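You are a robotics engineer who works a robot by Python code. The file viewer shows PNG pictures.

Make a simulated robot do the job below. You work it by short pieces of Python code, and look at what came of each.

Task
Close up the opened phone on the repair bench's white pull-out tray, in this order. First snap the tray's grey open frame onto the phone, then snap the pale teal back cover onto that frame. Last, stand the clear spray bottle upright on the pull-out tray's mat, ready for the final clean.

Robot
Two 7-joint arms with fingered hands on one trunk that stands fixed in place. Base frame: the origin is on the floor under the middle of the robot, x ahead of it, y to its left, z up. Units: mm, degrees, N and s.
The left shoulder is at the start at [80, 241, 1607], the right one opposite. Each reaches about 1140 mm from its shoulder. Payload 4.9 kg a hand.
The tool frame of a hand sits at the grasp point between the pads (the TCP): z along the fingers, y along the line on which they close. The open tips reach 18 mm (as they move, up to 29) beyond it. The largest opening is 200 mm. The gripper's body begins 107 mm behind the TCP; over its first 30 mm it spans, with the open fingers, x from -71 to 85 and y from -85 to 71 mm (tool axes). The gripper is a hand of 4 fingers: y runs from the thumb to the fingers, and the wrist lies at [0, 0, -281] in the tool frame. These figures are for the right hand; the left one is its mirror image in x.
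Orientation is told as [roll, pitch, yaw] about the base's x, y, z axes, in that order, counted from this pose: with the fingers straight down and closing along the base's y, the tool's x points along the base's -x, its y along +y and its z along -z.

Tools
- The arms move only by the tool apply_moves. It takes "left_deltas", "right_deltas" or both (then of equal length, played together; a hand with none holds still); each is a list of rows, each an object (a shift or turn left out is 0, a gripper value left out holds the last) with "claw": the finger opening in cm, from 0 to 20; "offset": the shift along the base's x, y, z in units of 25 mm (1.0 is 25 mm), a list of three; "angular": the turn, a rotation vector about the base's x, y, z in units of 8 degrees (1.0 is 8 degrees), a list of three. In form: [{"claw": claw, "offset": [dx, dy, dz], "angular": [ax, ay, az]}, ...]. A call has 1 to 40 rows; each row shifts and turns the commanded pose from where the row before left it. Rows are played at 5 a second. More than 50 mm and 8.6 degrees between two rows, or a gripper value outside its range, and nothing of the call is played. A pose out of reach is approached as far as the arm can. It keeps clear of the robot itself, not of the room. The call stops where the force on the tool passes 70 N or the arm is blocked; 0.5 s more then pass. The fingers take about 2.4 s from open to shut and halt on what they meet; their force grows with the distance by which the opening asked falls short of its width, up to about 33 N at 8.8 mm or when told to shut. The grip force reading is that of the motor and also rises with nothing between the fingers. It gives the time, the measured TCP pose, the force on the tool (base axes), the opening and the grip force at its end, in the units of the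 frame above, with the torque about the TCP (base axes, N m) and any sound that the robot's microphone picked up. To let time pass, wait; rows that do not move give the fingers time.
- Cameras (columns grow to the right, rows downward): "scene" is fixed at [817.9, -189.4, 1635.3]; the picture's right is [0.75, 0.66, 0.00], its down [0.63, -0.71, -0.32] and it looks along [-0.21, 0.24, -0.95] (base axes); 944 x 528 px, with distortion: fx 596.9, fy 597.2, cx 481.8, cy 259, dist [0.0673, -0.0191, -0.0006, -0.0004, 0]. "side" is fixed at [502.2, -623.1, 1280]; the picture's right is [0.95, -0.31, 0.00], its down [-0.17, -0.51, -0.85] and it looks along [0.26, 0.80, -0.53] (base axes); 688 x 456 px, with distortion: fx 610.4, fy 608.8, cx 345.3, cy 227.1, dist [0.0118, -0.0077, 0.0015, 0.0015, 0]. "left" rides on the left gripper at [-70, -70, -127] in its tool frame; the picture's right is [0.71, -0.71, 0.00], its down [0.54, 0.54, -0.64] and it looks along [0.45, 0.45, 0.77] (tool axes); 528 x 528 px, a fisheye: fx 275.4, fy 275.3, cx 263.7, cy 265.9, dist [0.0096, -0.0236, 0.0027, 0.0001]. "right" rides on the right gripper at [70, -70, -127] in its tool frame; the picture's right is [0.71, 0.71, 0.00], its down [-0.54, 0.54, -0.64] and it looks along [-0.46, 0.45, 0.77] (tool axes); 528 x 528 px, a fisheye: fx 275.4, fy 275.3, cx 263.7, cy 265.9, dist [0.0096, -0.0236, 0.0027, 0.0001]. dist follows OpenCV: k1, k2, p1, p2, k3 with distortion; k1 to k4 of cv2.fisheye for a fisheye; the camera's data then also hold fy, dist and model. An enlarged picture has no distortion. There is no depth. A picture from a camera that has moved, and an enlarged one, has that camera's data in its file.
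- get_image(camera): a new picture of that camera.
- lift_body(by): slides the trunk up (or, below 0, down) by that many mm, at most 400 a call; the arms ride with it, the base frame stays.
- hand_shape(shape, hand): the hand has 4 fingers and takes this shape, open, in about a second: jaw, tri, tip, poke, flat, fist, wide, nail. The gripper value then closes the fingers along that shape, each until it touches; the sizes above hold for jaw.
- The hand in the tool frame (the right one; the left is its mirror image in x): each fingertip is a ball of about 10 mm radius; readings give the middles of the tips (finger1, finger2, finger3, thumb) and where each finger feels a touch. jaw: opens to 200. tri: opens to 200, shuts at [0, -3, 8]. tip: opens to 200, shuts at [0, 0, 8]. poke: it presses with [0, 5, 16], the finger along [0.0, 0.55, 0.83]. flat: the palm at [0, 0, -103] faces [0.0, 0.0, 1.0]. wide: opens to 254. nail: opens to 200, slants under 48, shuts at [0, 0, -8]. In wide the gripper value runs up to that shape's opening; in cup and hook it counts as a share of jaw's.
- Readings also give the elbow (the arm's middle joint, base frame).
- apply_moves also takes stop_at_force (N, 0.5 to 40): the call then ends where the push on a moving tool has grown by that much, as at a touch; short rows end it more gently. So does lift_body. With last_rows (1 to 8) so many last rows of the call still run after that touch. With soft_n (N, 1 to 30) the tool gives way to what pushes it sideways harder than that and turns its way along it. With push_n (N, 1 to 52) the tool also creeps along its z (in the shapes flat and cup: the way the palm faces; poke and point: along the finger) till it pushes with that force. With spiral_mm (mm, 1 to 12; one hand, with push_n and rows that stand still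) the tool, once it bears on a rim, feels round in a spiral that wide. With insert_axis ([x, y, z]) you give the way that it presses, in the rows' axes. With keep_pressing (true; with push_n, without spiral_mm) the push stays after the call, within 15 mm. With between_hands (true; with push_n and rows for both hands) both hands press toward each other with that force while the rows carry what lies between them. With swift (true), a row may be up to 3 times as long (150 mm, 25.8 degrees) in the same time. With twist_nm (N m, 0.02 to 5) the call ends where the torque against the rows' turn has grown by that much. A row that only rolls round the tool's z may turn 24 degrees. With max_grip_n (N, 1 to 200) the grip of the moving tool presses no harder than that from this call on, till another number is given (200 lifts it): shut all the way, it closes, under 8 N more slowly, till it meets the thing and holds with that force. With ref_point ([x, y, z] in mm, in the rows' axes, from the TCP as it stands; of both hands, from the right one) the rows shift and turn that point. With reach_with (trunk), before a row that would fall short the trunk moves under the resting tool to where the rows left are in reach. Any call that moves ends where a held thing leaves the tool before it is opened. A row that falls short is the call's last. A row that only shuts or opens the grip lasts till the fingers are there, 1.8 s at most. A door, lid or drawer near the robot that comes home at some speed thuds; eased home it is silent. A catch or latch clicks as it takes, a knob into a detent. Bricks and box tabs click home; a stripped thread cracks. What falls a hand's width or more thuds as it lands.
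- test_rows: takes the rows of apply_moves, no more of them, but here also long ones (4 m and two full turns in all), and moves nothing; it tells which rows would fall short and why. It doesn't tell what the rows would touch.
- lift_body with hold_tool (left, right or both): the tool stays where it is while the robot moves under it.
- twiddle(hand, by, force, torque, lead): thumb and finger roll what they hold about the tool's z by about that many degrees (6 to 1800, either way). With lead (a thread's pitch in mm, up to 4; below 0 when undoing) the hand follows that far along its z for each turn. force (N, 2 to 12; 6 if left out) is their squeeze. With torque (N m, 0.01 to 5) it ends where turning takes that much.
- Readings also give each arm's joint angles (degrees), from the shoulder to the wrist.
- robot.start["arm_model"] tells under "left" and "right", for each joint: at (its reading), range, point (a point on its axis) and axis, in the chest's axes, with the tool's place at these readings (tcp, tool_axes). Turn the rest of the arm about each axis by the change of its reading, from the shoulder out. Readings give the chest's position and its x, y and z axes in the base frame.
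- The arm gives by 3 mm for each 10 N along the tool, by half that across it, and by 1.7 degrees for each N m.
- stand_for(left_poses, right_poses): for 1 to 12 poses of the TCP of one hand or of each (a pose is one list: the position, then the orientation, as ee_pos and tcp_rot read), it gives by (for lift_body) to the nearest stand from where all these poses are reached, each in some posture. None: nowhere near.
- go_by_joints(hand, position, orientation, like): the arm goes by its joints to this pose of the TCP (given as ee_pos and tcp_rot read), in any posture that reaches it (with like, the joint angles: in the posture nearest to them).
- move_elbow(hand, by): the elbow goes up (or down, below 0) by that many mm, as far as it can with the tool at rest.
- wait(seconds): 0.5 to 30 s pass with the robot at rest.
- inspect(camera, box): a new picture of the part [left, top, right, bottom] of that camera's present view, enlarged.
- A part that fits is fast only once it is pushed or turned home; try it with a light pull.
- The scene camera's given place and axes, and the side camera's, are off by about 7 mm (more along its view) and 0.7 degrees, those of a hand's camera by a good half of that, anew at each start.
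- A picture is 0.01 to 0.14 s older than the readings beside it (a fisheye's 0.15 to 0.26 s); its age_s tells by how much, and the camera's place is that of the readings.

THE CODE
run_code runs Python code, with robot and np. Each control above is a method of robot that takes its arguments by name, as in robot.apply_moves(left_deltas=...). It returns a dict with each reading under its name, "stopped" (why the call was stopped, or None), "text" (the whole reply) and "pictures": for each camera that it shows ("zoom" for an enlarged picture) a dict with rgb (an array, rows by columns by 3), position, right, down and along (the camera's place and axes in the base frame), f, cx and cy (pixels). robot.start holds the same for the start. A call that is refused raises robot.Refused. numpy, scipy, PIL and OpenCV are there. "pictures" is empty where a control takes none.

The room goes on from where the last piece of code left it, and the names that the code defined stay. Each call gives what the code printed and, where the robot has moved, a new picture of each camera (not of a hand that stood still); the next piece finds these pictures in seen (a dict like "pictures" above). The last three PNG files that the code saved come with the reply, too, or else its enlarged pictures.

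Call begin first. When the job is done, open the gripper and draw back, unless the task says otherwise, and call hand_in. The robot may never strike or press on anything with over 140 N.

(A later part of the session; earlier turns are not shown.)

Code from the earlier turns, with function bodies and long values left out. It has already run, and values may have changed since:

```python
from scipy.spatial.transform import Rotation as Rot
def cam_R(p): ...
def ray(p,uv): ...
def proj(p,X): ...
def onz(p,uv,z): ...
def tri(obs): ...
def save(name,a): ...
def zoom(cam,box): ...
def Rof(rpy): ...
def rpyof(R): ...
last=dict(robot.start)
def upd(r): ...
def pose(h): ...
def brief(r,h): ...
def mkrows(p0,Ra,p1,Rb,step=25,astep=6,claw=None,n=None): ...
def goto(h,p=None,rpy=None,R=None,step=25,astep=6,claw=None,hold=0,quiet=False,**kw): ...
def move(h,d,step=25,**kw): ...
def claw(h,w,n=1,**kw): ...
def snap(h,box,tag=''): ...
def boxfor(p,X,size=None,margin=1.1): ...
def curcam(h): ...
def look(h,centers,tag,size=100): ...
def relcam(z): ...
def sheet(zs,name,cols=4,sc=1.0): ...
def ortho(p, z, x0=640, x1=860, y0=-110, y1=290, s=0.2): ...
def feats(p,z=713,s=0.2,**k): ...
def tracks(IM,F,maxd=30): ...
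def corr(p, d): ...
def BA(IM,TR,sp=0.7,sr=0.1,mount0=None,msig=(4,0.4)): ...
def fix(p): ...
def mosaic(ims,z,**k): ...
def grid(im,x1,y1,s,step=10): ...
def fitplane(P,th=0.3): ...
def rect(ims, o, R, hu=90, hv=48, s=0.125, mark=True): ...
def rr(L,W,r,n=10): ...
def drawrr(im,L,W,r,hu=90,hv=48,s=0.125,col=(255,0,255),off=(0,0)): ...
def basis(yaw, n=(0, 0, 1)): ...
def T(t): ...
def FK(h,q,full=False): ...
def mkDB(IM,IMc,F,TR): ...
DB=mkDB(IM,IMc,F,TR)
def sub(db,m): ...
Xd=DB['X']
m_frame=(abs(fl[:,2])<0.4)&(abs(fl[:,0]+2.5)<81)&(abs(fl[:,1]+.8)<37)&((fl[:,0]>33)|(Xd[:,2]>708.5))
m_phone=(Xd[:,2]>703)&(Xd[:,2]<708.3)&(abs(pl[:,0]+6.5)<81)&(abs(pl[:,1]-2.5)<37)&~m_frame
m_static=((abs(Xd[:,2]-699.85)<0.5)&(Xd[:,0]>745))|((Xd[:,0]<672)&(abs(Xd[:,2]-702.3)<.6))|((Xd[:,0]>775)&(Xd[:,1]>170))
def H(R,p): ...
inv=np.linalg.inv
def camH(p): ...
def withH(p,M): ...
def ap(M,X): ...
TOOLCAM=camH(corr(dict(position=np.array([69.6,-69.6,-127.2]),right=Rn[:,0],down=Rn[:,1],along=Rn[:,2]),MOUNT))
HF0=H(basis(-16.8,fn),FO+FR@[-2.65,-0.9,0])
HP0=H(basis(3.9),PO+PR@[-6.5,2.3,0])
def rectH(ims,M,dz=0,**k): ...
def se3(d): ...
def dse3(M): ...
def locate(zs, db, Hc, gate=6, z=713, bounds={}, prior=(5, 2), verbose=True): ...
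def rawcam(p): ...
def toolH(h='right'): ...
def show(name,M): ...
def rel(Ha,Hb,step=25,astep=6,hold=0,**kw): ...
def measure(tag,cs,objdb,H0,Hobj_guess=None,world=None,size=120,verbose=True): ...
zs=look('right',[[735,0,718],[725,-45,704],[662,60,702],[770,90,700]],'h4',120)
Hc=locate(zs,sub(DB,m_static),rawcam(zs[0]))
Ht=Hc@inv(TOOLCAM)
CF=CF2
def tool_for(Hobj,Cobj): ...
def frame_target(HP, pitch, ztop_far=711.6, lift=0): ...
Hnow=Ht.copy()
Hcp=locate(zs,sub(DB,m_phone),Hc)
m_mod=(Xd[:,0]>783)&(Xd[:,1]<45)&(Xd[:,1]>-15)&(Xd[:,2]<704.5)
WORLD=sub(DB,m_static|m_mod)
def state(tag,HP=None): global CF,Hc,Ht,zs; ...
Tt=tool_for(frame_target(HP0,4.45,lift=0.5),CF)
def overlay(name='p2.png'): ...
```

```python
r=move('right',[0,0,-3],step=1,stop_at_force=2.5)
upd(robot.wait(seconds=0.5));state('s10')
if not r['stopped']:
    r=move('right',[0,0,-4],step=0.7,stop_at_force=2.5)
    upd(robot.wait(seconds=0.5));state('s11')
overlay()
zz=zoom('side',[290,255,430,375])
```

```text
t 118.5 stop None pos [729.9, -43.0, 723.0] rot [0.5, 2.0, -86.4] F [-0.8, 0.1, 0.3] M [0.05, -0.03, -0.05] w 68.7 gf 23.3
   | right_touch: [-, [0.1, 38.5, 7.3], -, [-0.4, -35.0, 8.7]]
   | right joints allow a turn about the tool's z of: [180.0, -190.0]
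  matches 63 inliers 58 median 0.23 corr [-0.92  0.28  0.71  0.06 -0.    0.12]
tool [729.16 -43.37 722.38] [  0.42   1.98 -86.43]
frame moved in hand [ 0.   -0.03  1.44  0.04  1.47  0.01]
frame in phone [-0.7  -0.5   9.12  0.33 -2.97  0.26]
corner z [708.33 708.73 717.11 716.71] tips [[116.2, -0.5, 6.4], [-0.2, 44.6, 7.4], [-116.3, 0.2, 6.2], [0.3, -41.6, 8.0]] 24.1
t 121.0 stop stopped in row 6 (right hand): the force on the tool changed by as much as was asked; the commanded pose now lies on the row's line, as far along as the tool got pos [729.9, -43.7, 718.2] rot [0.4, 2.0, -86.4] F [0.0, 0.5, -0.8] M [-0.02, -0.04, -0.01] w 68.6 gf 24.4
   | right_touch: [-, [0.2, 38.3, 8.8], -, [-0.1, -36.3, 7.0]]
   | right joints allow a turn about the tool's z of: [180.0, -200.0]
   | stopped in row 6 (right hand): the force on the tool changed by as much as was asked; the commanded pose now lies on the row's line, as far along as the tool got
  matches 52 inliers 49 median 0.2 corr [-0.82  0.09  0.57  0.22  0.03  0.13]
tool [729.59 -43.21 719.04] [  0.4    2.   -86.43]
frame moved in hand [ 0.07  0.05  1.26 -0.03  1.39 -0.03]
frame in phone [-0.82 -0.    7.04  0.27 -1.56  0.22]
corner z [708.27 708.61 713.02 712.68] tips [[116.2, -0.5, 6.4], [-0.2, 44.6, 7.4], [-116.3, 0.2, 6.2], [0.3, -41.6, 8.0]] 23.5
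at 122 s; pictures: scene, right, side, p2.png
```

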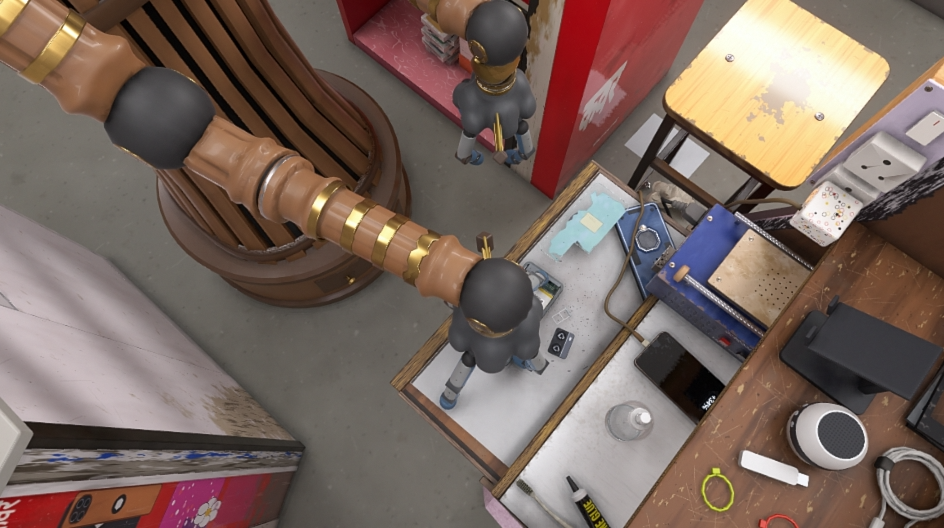

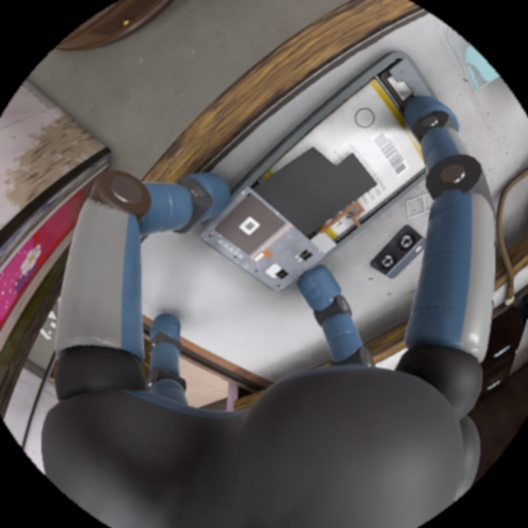

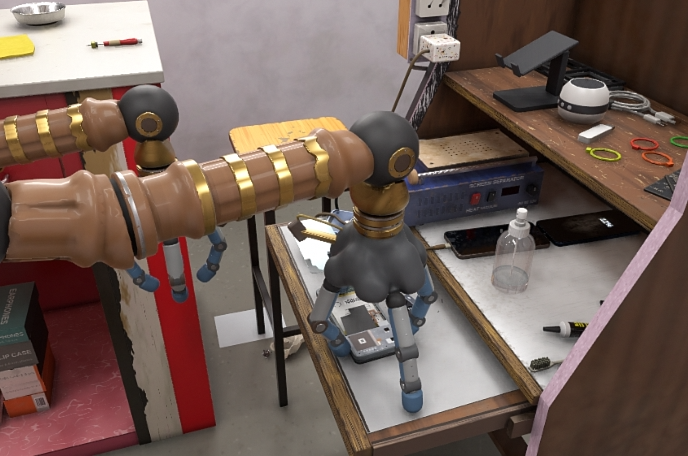

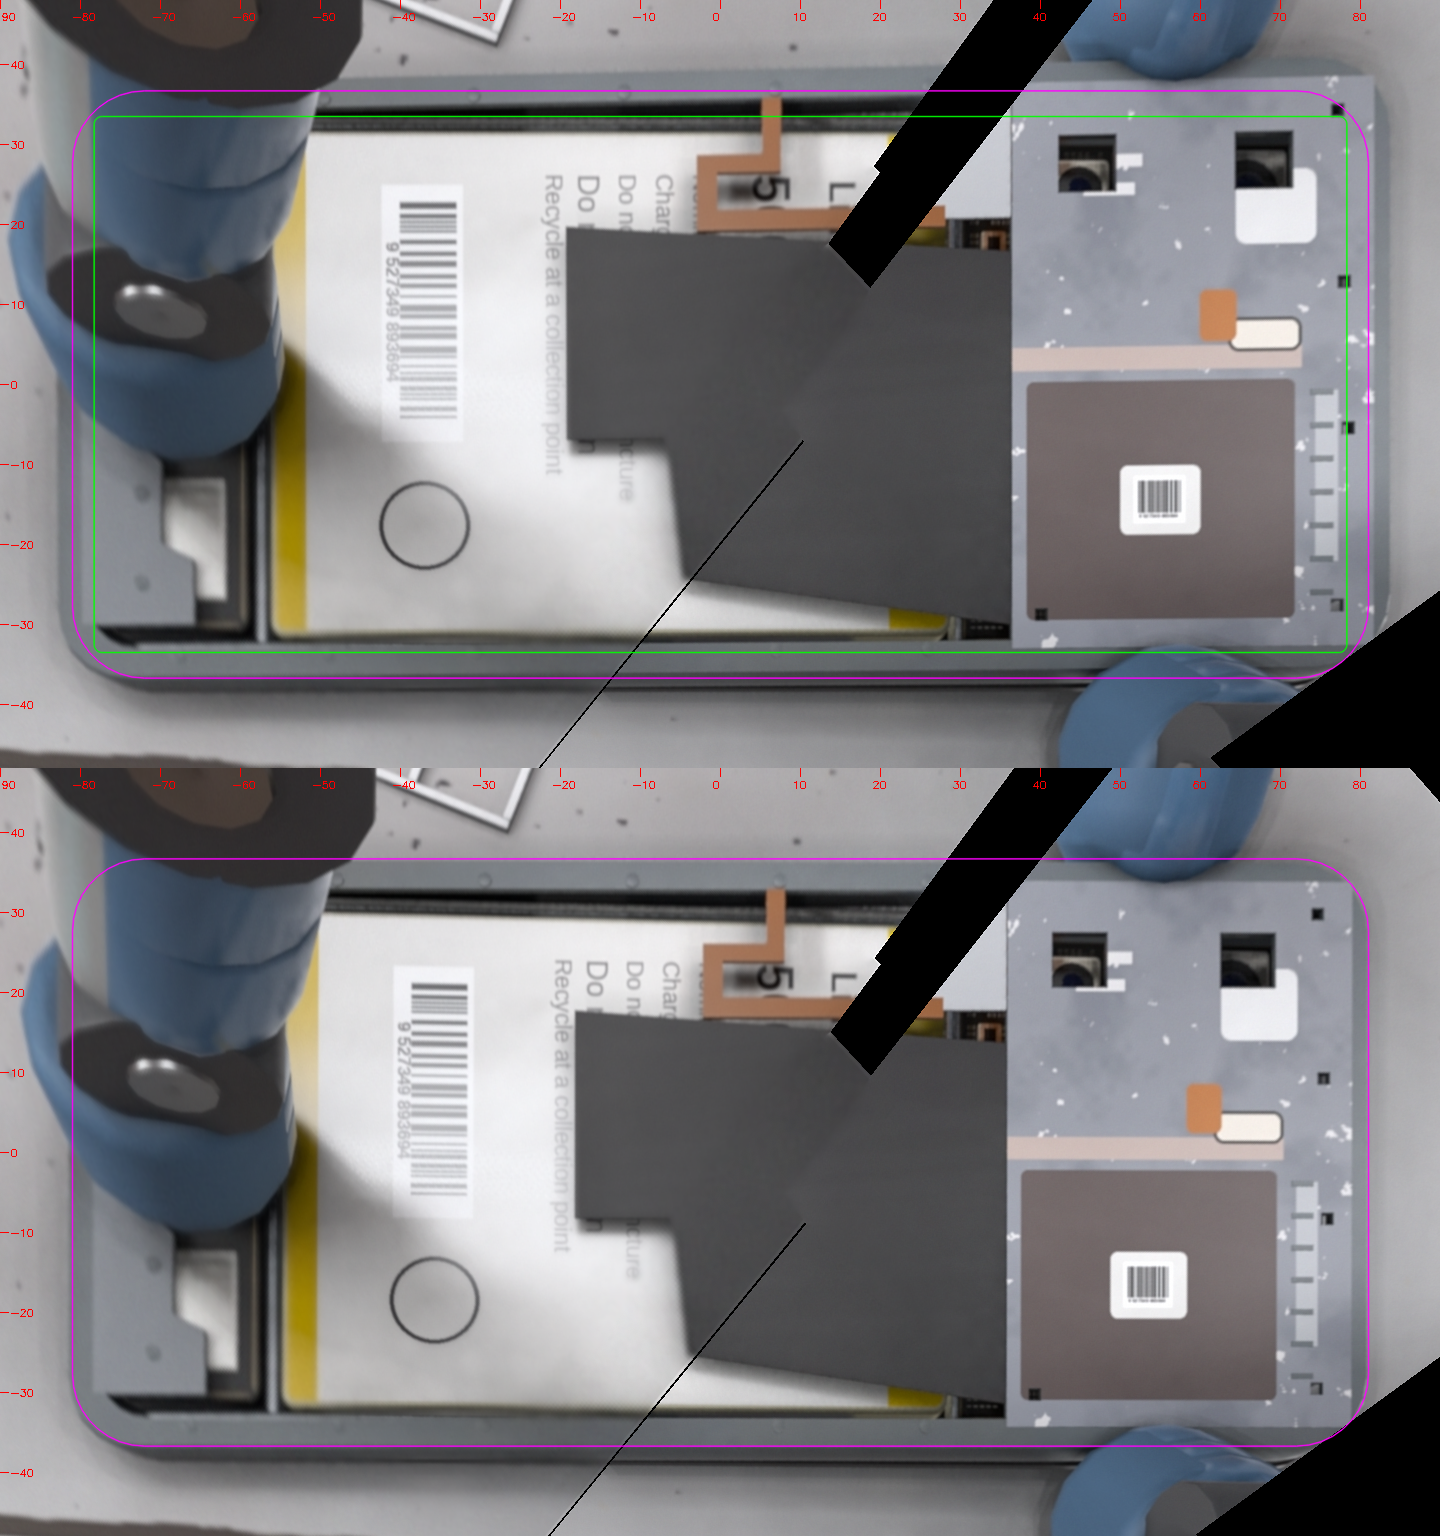

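```python
r=move('right',HP0[:3,0]*0.8+[0,0,0.3],step=1)
upd(robot.wait(seconds=0.5));state('s12')
```

```text
t 121.9 stop None pos [729.9, -45.7, 719.4] rot [0.4, 2.0, -86.4] F [-0.2, -0.1, -0.6] M [-0.02, 0.03, -0.01] w 68.6 gf 23.4
   | right_touch: [-, [0.2, 37.9, 8.4], -, [-0.2, -35.8, 8.0]]
   | right joints allow a turn about the tool's z of: [180.0, -200.0]
  matches 40 inliers 37 median 0.16 corr [ 0.8   0.72 -0.12  0.05  0.02  0.06]
tool [728.9  -44.06 719.03] [  0.45   1.94 -86.42]
frame moved in hand [-0.05 -0.07  0.09 -0.02 -0.01  0.02]
frame in phone [-0.06 -0.82  7.08  0.3  -1.62  0.26]
corner z [708.2  708.58 713.15 712.78] tips [[116.2, -0.5, 6.4], [-0.2, 44.6, 7.4], [-116.3, 0.2, 6.2], [0.3, -41.6, 8.0]] 23.9
at 122 s; pictures: scene, side, 265_zoom.png, 266_zoom.png, 267_zoom.png
```

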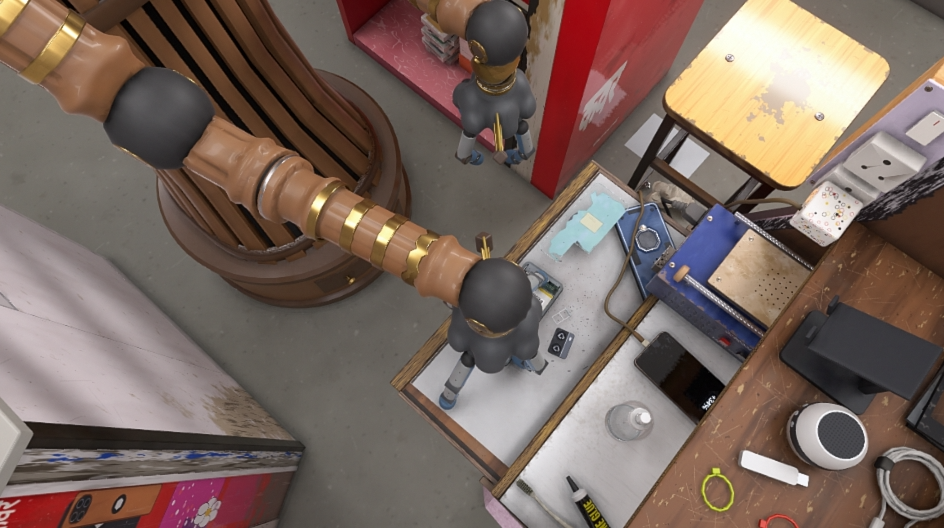

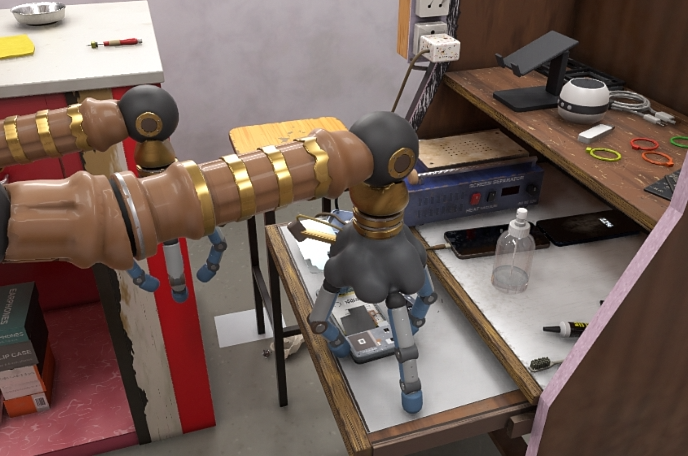

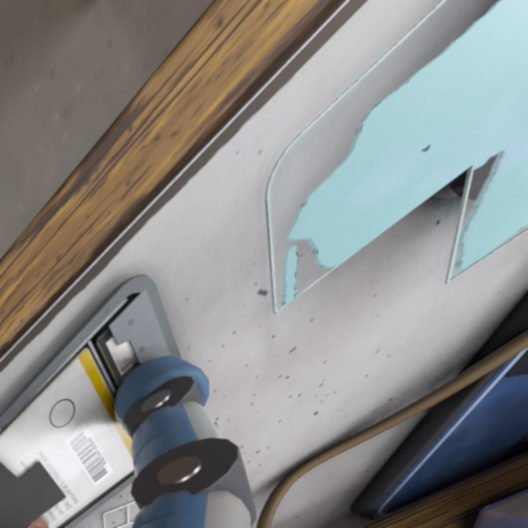

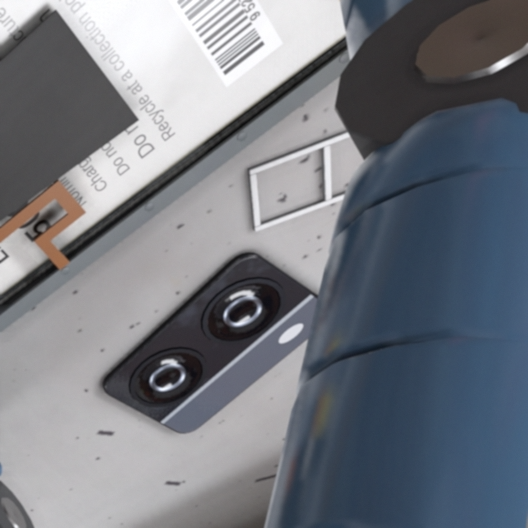

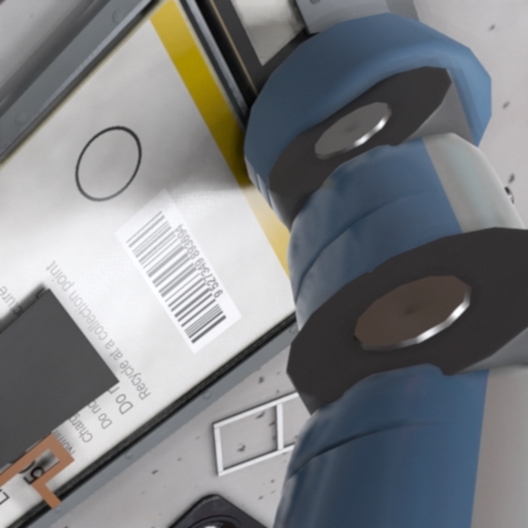

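```python
r=move('right',HP0[:3,1]*0.8,step=1)
upd(robot.wait(seconds=0.5));state('s13')
r=upd(robot.apply_moves(right_deltas=[{'claw':6.7},{'claw':7.1},{'claw':7.5},{'claw':7.9,'offset':[0,0,0.08]},{'claw':8.2,'offset':[0,0,0.16]},{'offset':[0,0,0.4]},{'offset':[0,0,0.8]},{'offset':[0,0,0.8]}]));brief(r,'right');print(r['right_fingertips'])
upd(robot.wait(seconds=0.5))
def frame_free(tag,guess=None):
    global zs,Hc,Ht,HF
    zs=look('right',[[730,-40,708],[675,-10,704],[690,70,704],[790,30,700],[730,50,707]],tag,110)
    Hc=locate(zs,WORLD,rawcam(zs[0]),prior=(2,0.3));Ht=Hc@inv(TOOLCAM)
    g=HP0.copy();g[2,3]=708.5
    Hcf=locate(zs,sub(DB,m_frame),HF0@inv(g)@Hc);HF=Hc@inv(Hcf)@HF0
    print('frame in phone',dse3(inv(HP0)@HF));print('corner z',ap(HF,[[-81,-36,0],[-81,36,0],[81,36,0],[81,-36,0]])[:,2])
    save('p2.png',drawrr(rectH([withH(z,Hc) for z in zs],HF),162,73.4,9))
frame_free('f1')
zz=zoom('side',[300,265,420,375]);save('s.png',zz['rgb'])
```

```text
t 123.0 stop None pos [731.0, -44.1, 720.7] rot [0.5, 2.0, -86.4] F [-0.8, -0.5, -0.1] M [0.03, 0.0, 0.0] w 68.6 gf 24.2
   | right_touch: [-, [0.1, 37.5, 7.5], -, [0.0, -36.3, 8.5]]
   | right joints allow a turn about the tool's z of: [180.0, -200.0]
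  matches 43 inliers 41 median 0.14 corr [ 0.03  0.99 -0.68 -0.12  0.07 -0.07]
tool [730.09 -43.69 719.32] [  0.49   1.88 -86.42]
frame moved in hand [-0.    0.02 -0.01 -0.01 -0.04 -0.03]
frame in phone [-0.34  0.4   7.29  0.33 -1.72  0.23]
corner z [708.26 708.67 713.52 713.12] tips [[116.2, -0.5, 6.4], [-0.2, 44.6, 7.4], [-116.3, 0.2, 6.2], [0.3, -41.6, 8.0]] 23.6
t 125.8 stop None pos [728.9, -44.4, 775.3] rot [0.5, 2.0, -86.4] F [0.0, 0.3, 0.7] M [-0.01, 0.01, 0.0] w 81.9 gf 0.0
   | right joints allow a turn about the tool's z of: [180.0, -200.0]
[[145.8, -0.3, -13.2], [-0.1, 50.5, 8.3], [-144.4, -0.5, -12.0], [-0.4, -49.8, 7.7]]
  matches 187 inliers 178 median 0.16 corr [-1.07  1.72  1.86  0.14  0.03  0.02]
  matches 182 inliers 174 median 0.18 corr [-0.28 -0.31 -0.54 -0.1  -0.08  0.26]
frame in phone [-0.09  0.18  4.52 -0.13 -0.01  0.26]
corner z [708.19 708.03 708.05 708.21]
at 126 s; pictures: scene, right, side, p2.png, s.png
```

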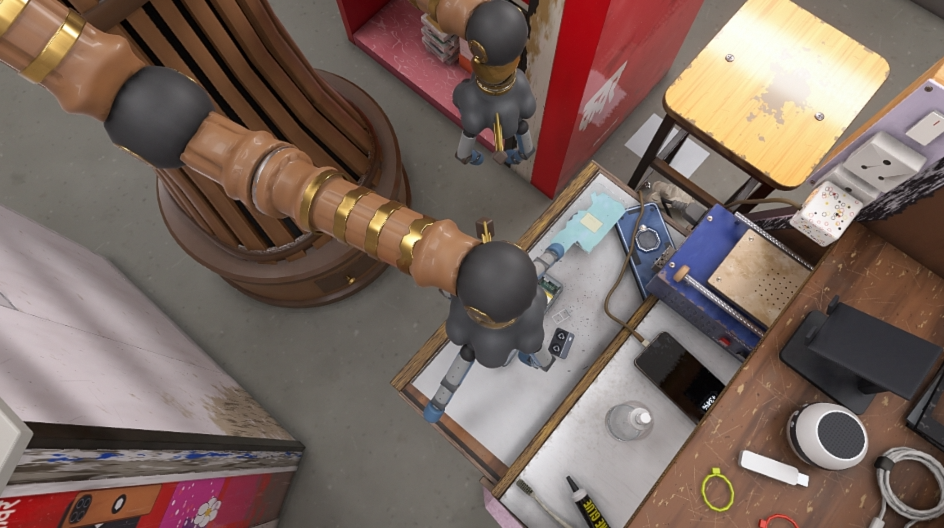

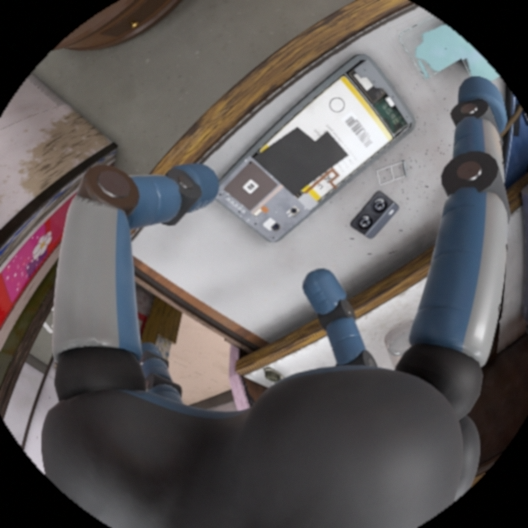

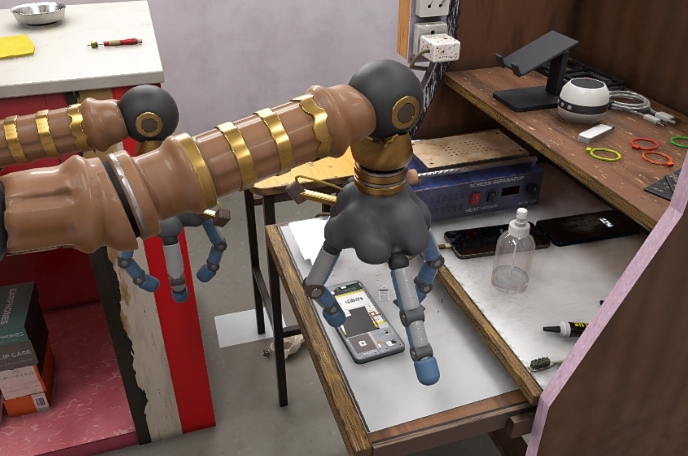

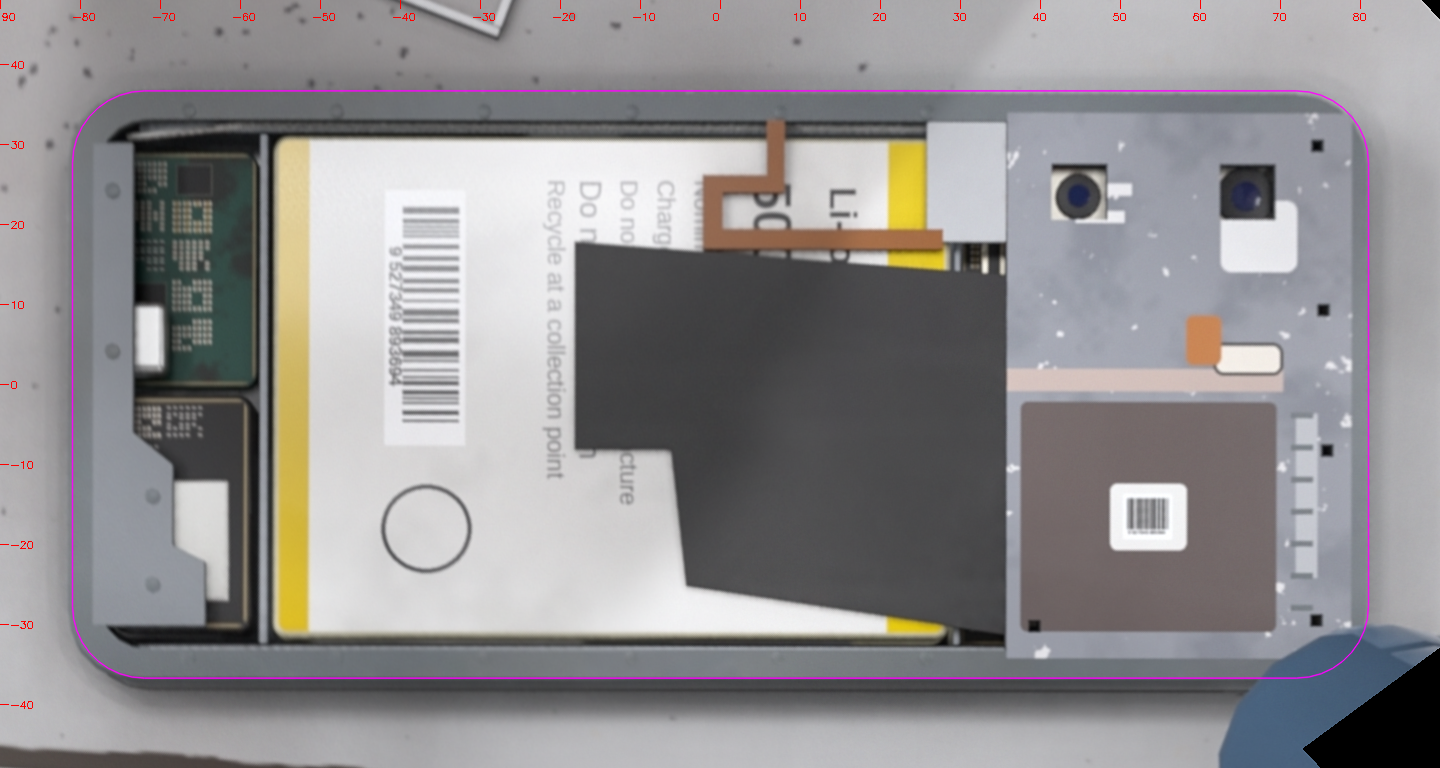

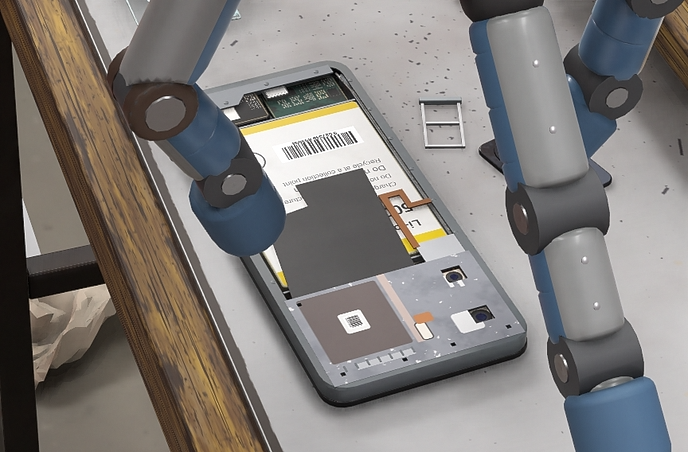

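```python
HPn=H(basis(4.1),np.r_[HF[:2,3],708.1])
r=goto('right',[727,5,790],[0,0,4.1-45])
r=upd(robot.hand_shape(shape='jaw',hand='right'))
claw('right',81,2)
r=goto('right',np.r_[HF[:2,3],740],[0,0,4.1-45]);upd(robot.wait(seconds=0.5))
def hand_loc(tag,cs=[[675,-10,704],[690,70,704],[790,30,700],[780,90,700]]):
    global zs,Hc,Ht
    zs=look('right',cs,tag,110)
    Hc=locate(zs,WORLD,rawcam(zs[0]),prior=(2,0.3))
    if Hc is None: Hc=rawcam(zs[0])
    Ht=Hc@inv(TOOLCAM);show('tool',Ht)
hand_loc('p1')
print(ap(inv(HPn)@Ht,last['right_fingertips']))
Tt=H(Rof([0,0,4.1-45]),np.r_[HF[:2,3],731])
rel(Ht,Tt,step=5);upd(robot.wait(seconds=0.5))
hand_loc('p2')
print(ap(inv(HPn)@Ht,last['right_fingertips']))
```

```text
t 128.4 stop None pos [727.3, 4.7, 790.5] rot [-0.3, 0.0, -41.1] F [0.5, 0.4, -0.5] M [-0.02, 0.01, -0.01] w 81.9 gf 0.0
   | right joints allow a turn about the tool's z of: [220.0, -160.0]
t 132.2 stop None pos [727.2, 4.4, 790.0] rot [-0.3, 0.1, -41.0] F [0.6, -0.5, 0.2] M [-0.01, 0.01, 0.01] w 80.4 gf 0.1
   | left_mean force: [0.03, 0.02, -0.08]
   | right_mean force: [-0.02, -0.23, 0.02]
   | right joints allow a turn about the tool's z of: [220.0, -160.0]
t 133.3 stop None pos [727.2, 11.9, 739.8] rot [-0.3, 0.2, -41.0] F [0.6, 0.8, 0.9] M [-0.03, 0.02, -0.03] w 81.7 gf 0.1
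   | right joints allow a turn about the tool's z of: [220.0, -160.0]
  matches 82 inliers 72 median 0.17 corr [ 0.28 -0.08  0.15  0.08  0.03 -0.05]
tool [727.89  13.3  740.15] [ -0.05   0.02 -41.04]
[[-36.66 -34.07  23.97]
 [-37.19  36.37  24.51]
 [ 34.79  36.19  23.84]
 [ 34.12 -35.02  24.6 ]]
t 134.5 stop None pos [728.0, 10.5, 730.8] rot [-0.1, 0.1, -40.9] F [0.4, 0.3, 1.6] M [-0.02, -0.04, 0.0] w 81.7 gf 0.0
   | right joints allow a turn about the tool's z of: [220.0, -160.0]
  matches 72 inliers 67 median 0.15 corr [-0.38 -0.13  1.49 -0.11 -0.04 -0.06]
tool [726.88  11.22 730.49] [ -0.02   0.05 -41.04]
[[-34.66 -35.23  14.33]
 [-35.2   35.2   14.87]
 [ 36.78  35.03  14.15]
 [ 36.11 -36.17  14.9 ]]
at 135 s; pictures: scene, right, side, 301_zoom.png, 302_zoom.png, 303_zoom.png
```

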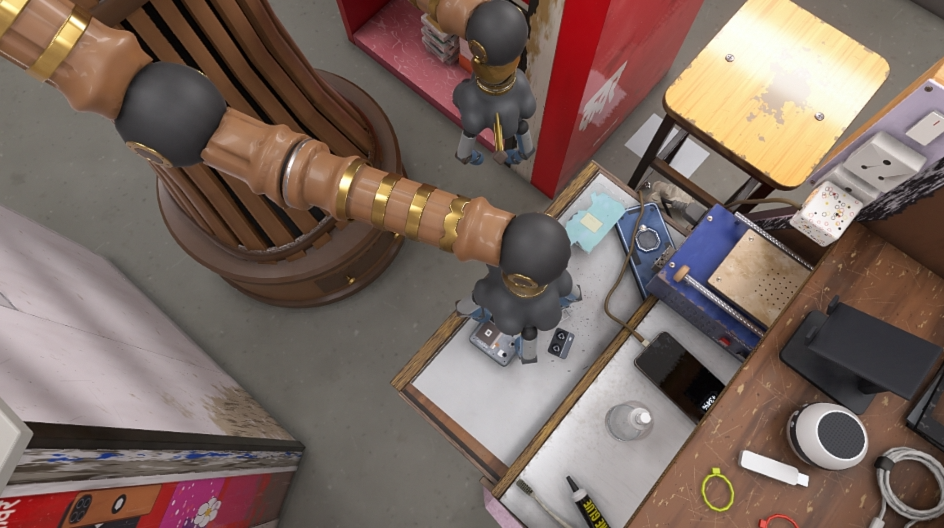

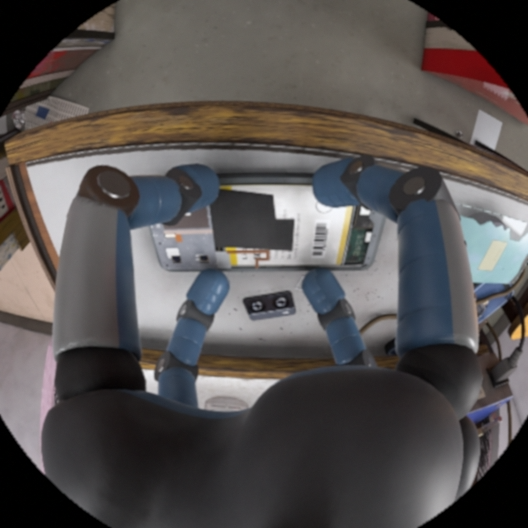

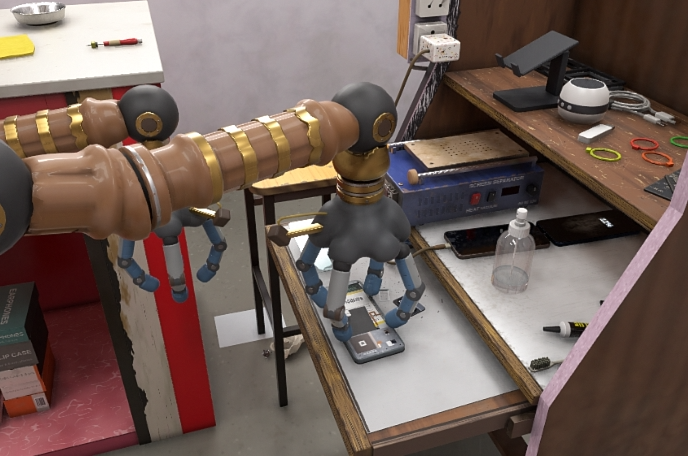

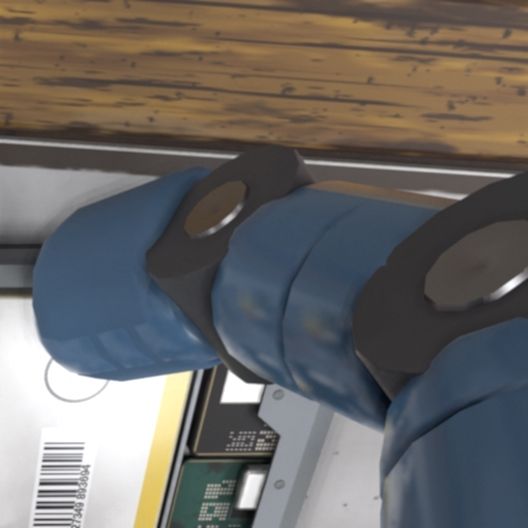

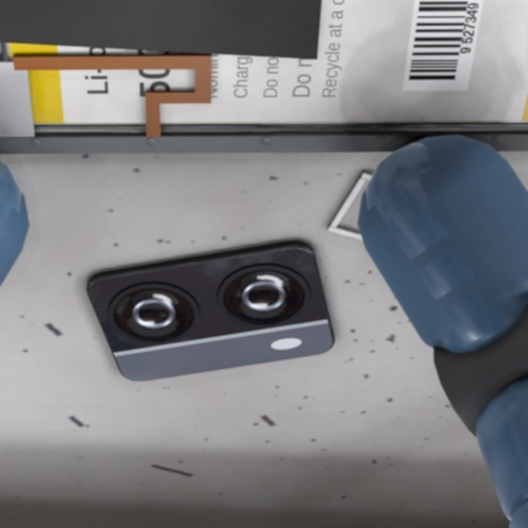

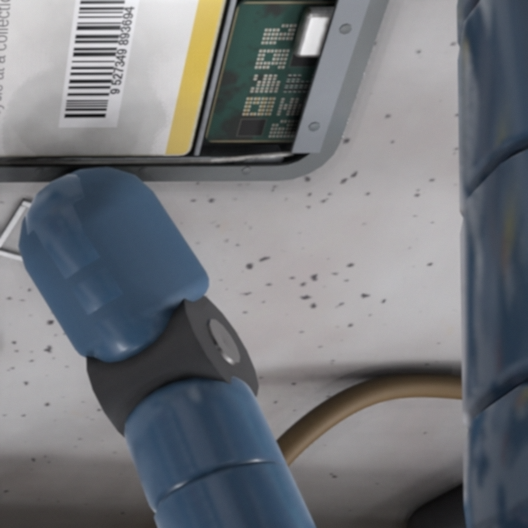

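```python
r=move('right',[0,0,-8],step=1,stop_at_force=3)
for f in [8,15,22]:
    r=upd(robot.apply_moves(right_deltas=[{'offset':[0,0,0]}]*6,push_n=f));brief(r,'right');print(r['right_fingertips'])
    if 'click' in r['text'].lower() or r['stopped']: break
```

```text
t 136.7 stop stopped in row 6 (right hand): the force on the tool changed by as much as was asked; the commanded pose now lies on the row's line, as far along as the tool got pos [727.9, 10.6, 727.6] rot [0.0, 0.0, -40.9] F [-0.4, 0.1, 0.5] M [-0.03, 0.0, -0.03] w 81.7 gf 0.1
   | right_touch: [-, -, [-49.3, -3.4, 19.2], -]
   | right joints allow a turn about the tool's z of: [220.0, -160.0]
   | heard: snap
   | stopped in row 6 (right hand): the force on the tool changed by as much as was asked; the commanded pose now lies on the row's line, as far along as the tool got
t 138.3 stop None pos [727.5, 10.8, 727.6] rot [0.0, 0.0, -40.9] F [-0.9, -0.2, 8.8] M [0.07, 0.09, 0.05] w 81.5 gf 0.2
   | left_mean force: [0.23, -0.11, -0.17]
   | right_mean force: [-0.09, -0.36, 7.55]
   | right_touch: [[48.5, -2.4, 19.5], -, [-49.6, -3.3, 18.5], -]
   | right joints allow a turn about the tool's z of: [220.0, -160.0]
[[49.2, -0.6, 8.8], [-0.8, 50.8, 8.0], [-50.9, -0.2, 7.4], [0.1, -50.6, 7.5]]
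t 140.2 stop None pos [729.6, 10.1, 727.8] rot [0.2, 0.0, -40.9] F [-1.5, -1.8, 17.4] M [0.08, 0.05, 0.1] w 81.0 gf 0.1
   | left_mean force: [0.1, 0.16, -0.19]
   | right_mean force: [-0.66, -0.99, 14.23]
   | right_touch: [[49.0, -3.4, 19.2], [-0.1, 49.3, 20.3], [-48.9, -4.3, 19.2], -]
   | right joints allow a turn about the tool's z of: [210.0, -160.0]
[[50.1, -1.1, 7.8], [0.4, 49.9, 8.2], [-50.0, -0.6, 7.8], [0.1, -50.6, 7.5]]
t 141.9 stop None pos [729.6, 9.9, 727.4] rot [0.3, -0.1, -40.8] F [-3.8, -3.2, 22.4] M [-0.11, 0.13, 0.12] w 81.2 gf 0.1
   | left_mean force: [-0.14, 0.21, 0.02]
   | right_mean force: [-2.82, -2.16, 21.26]
   | right_touch: [[49.3, -2.4, 19.0], [0.8, 50.0, 20.1], [-49.0, -3.6, 19.2], [-4.1, -53.2, 19.7]]
   | right joints allow a turn about the tool's z of: [210.0, -160.0]
[[49.8, 1.1, 8.8], [-0.1, 51.5, 8.2], [-49.6, 0.0, 8.0], [0.1, -50.6, 7.5]]
at 142 s; pictures: scene, right, side
```

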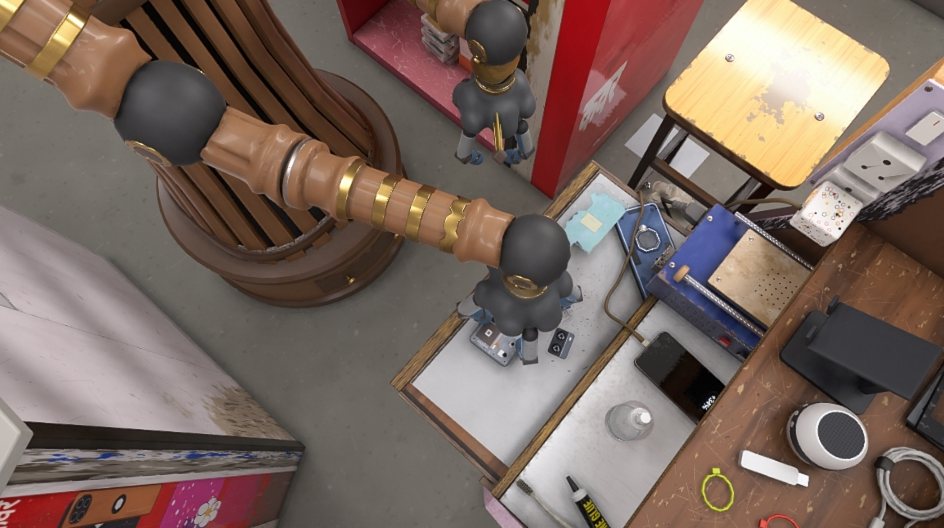

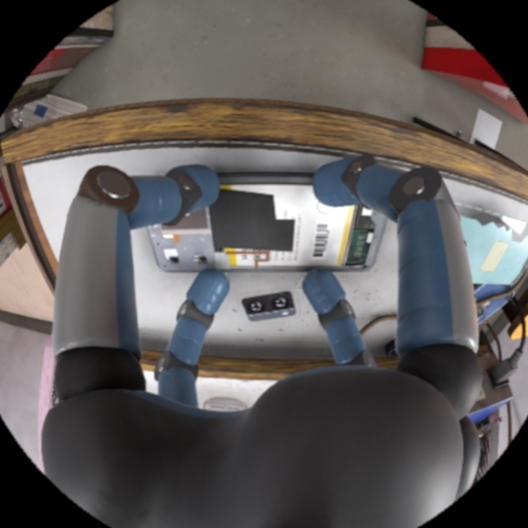

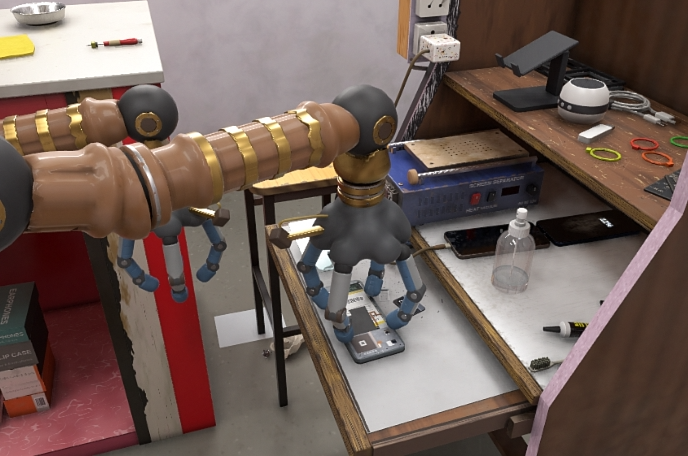

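```python
r=move('right',[0,0,15],step=5)
r=move('right',[0,0,55])
r=goto('right',[715,10,800],[0,0,-41],claw=160);upd(robot.wait(seconds=0.5))
frame_free('f2')
zz=zoom('side',[300,265,420,375]);save('s.png',zz['rgb'])
```

```text
t 143.0 stop None pos [727.5, 9.9, 734.5] rot [0.1, 0.0, -40.9] F [0.1, 0.3, -0.8] M [-0.02, 0.04, 0.01] w 80.8 gf 0.0
   | right joints allow a turn about the tool's z of: [220.0, -160.0]
t 144.1 stop None pos [726.7, 10.4, 787.7] rot [0.1, -0.1, -40.9] F [-0.3, -0.8, 0.0] M [0.02, -0.01, 0.01] w 82.2 gf 0.1
   | right joints allow a turn about the tool's z of: [220.0, -160.0]
t 144.8 stop None pos [717.3, 10.2, 799.3] rot [0.2, -0.1, -40.9] F [-0.4, 1.1, -1.2] M [0.01, 0.0, -0.01] w 124.4 gf 0.0
   | right joints allow a turn about the tool's z of: [220.0, -160.0]
  matches 151 inliers 138 median 0.1 corr [-0.91  0.07  0.55  0.03 -0.05  0.04]
  matches 298 inliers 282 median 0.13 corr [-0.15 -0.62 -0.91 -0.08 -0.05  0.17]
frame in phone [-0.18  0.75  4.45 -0.08 -0.07  0.16]
corner z [708.   707.91 708.11 708.2 ]
at 146 s; pictures: scene, right, side, p2.png, s.png
```

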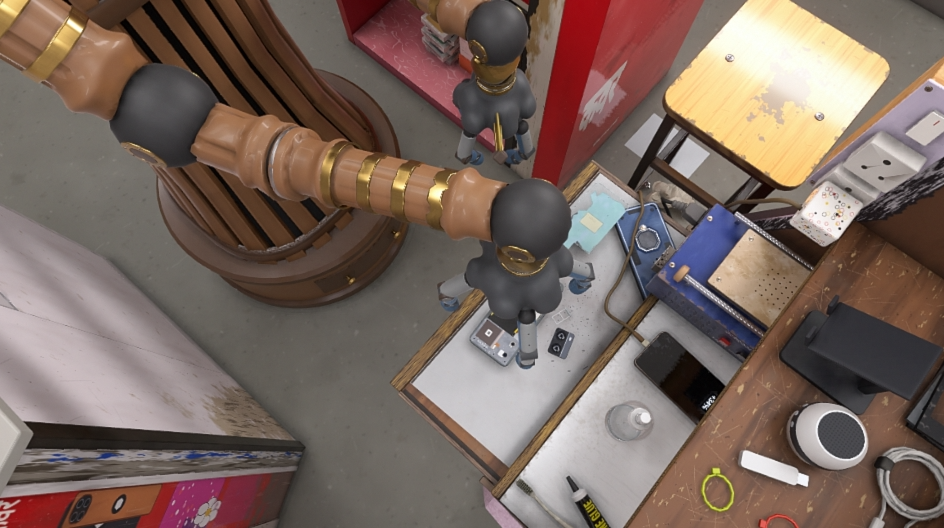

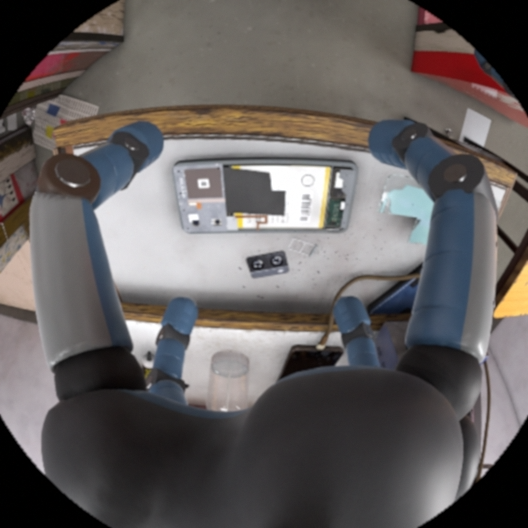

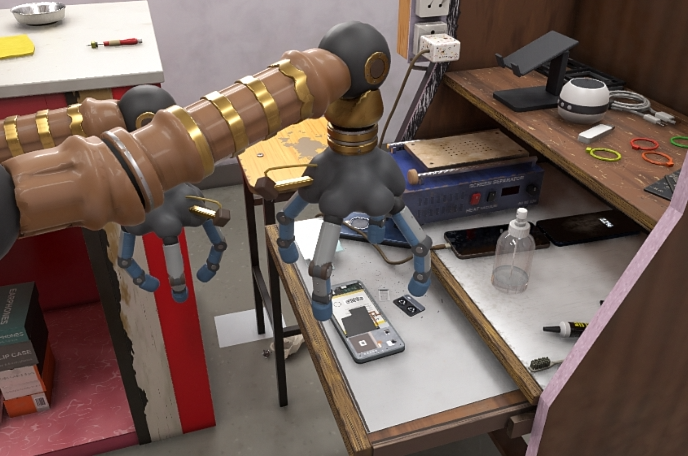

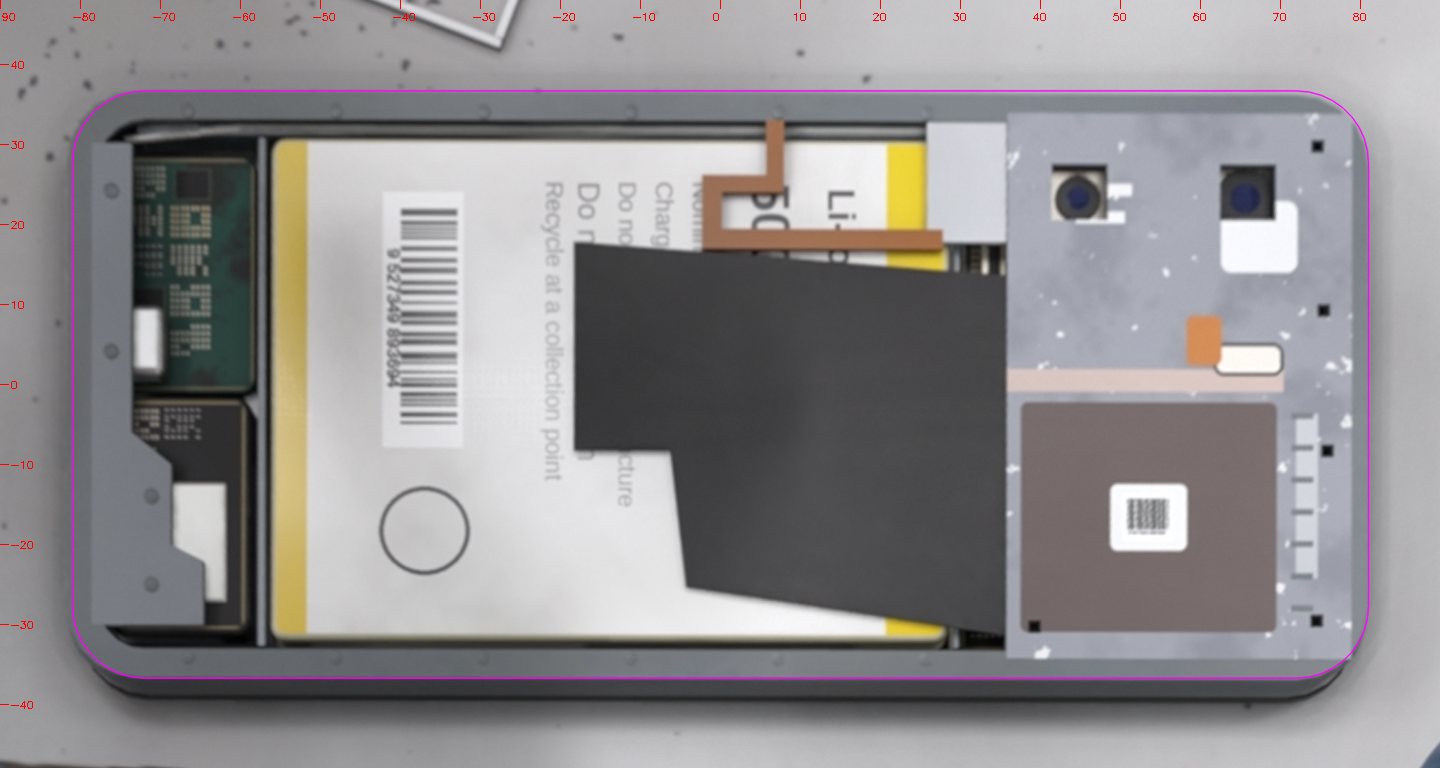

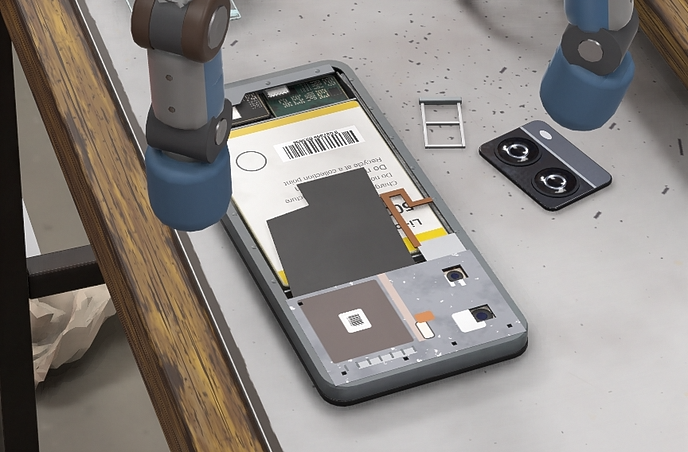

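```python
HS=H(basis(4.05),np.r_[HF[:2,3],708.05]);print(HS[:3,3])
r=goto('right',[715,90,790],[0,0,-45],claw=100)
r=upd(robot.lift_body(by=-120,hold_tool='right'));brief(r,'right');print(r['right_joint angles'],r['right_elbow'],r['left_ee_pos'])
V2=[]
CC=[[712,140,722],[720,195,722],[720,245,722],[662,170,702],[790,110,700]]
for tag,p,rpy in [('k',[720,190,790],[0,0,-45]),('l',[720,190,790],[0,0,-90]),('m',[715,190,790],[0,0,0]),('n',[720,170,770],[0,0,-90])]:
    goto('right',p,rpy);upd(robot.wait(seconds=0.5));print(last['right_joint angles'])
    V2+=look('right',CC,tag,110)
sheet(V2,'sheet.png',5,0.6)
```

```text
[727.64  11.86 708.05]
t 147.0 stop None pos [711.8, 90.3, 789.9] rot [-0.1, -0.1, -44.7] F [-0.1, 0.5, -0.6] M [-0.01, 0.01, -0.02] w 98.9 gf 8.1
   | right joints allow a turn about the tool's z of: [210.0, -170.0]
t 149.5 stop None pos [713.1, 89.6, 790.5] rot [-0.1, 0.0, -44.7] F [0.3, 0.6, 0.1] M [-0.02, -0.03, 0.03] w 100.5 gf 0.0
[-26.7, 38.5, -1.7, 72.8, 1.0, -111.2, -16.9] [357.9, -102.9, 964.3] [488.5, 229.4, 559.8]
t 151.2 stop None pos [719.9, 190.5, 787.9] rot [-0.3, -0.1, -45.3] F [-0.1, -0.1, 0.1] M [0.03, 0.05, -0.02] w 100.5 gf 0.1
   | right joints allow a turn about the tool's z of: [200.0, -180.0]
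[-33.0, 47.5, -2.2, 56.2, 1.5, -103.6, -10.0]
t 153.6 stop None pos [720.3, 189.6, 791.9] rot [0.3, 0.0, -90.0] F [-0.4, -0.4, -0.5] M [-0.01, -0.01, 0.01] w 100.5 gf 0.1
   | right joints allow a turn about the tool's z of: [160.0, -220.0]
[-37.1, 47.3, 6.3, 57.2, -5.0, -103.9, 31.4]
t 157.4 stop None pos [716.0, 189.1, 790.7] rot [-0.4, 0.3, 0.2] F [0.3, 0.2, -0.8] M [0.0, 0.0, -0.01] w 100.5 gf 0.1
   | right joints allow a turn about the tool's z of: [250.0, -130.0]
[-28.5, 47.5, -12.0, 57.1, 9.0, -104.0, -51.2]
t 161.5 stop None pos [719.5, 172.2, 769.8] rot [0.0, -0.2, -90.3] F [-0.1, 0.4, -0.1] M [0.01, -0.02, 0.01] w 100.5 gf 0.0
   | right joints allow a turn about the tool's z of: [160.0, -220.0]
[-36.2, 45.3, 6.9, 57.8, -5.3, -102.7, 30.4]
at 162 s; pictures: scene, right, left, side, sheet.png
```

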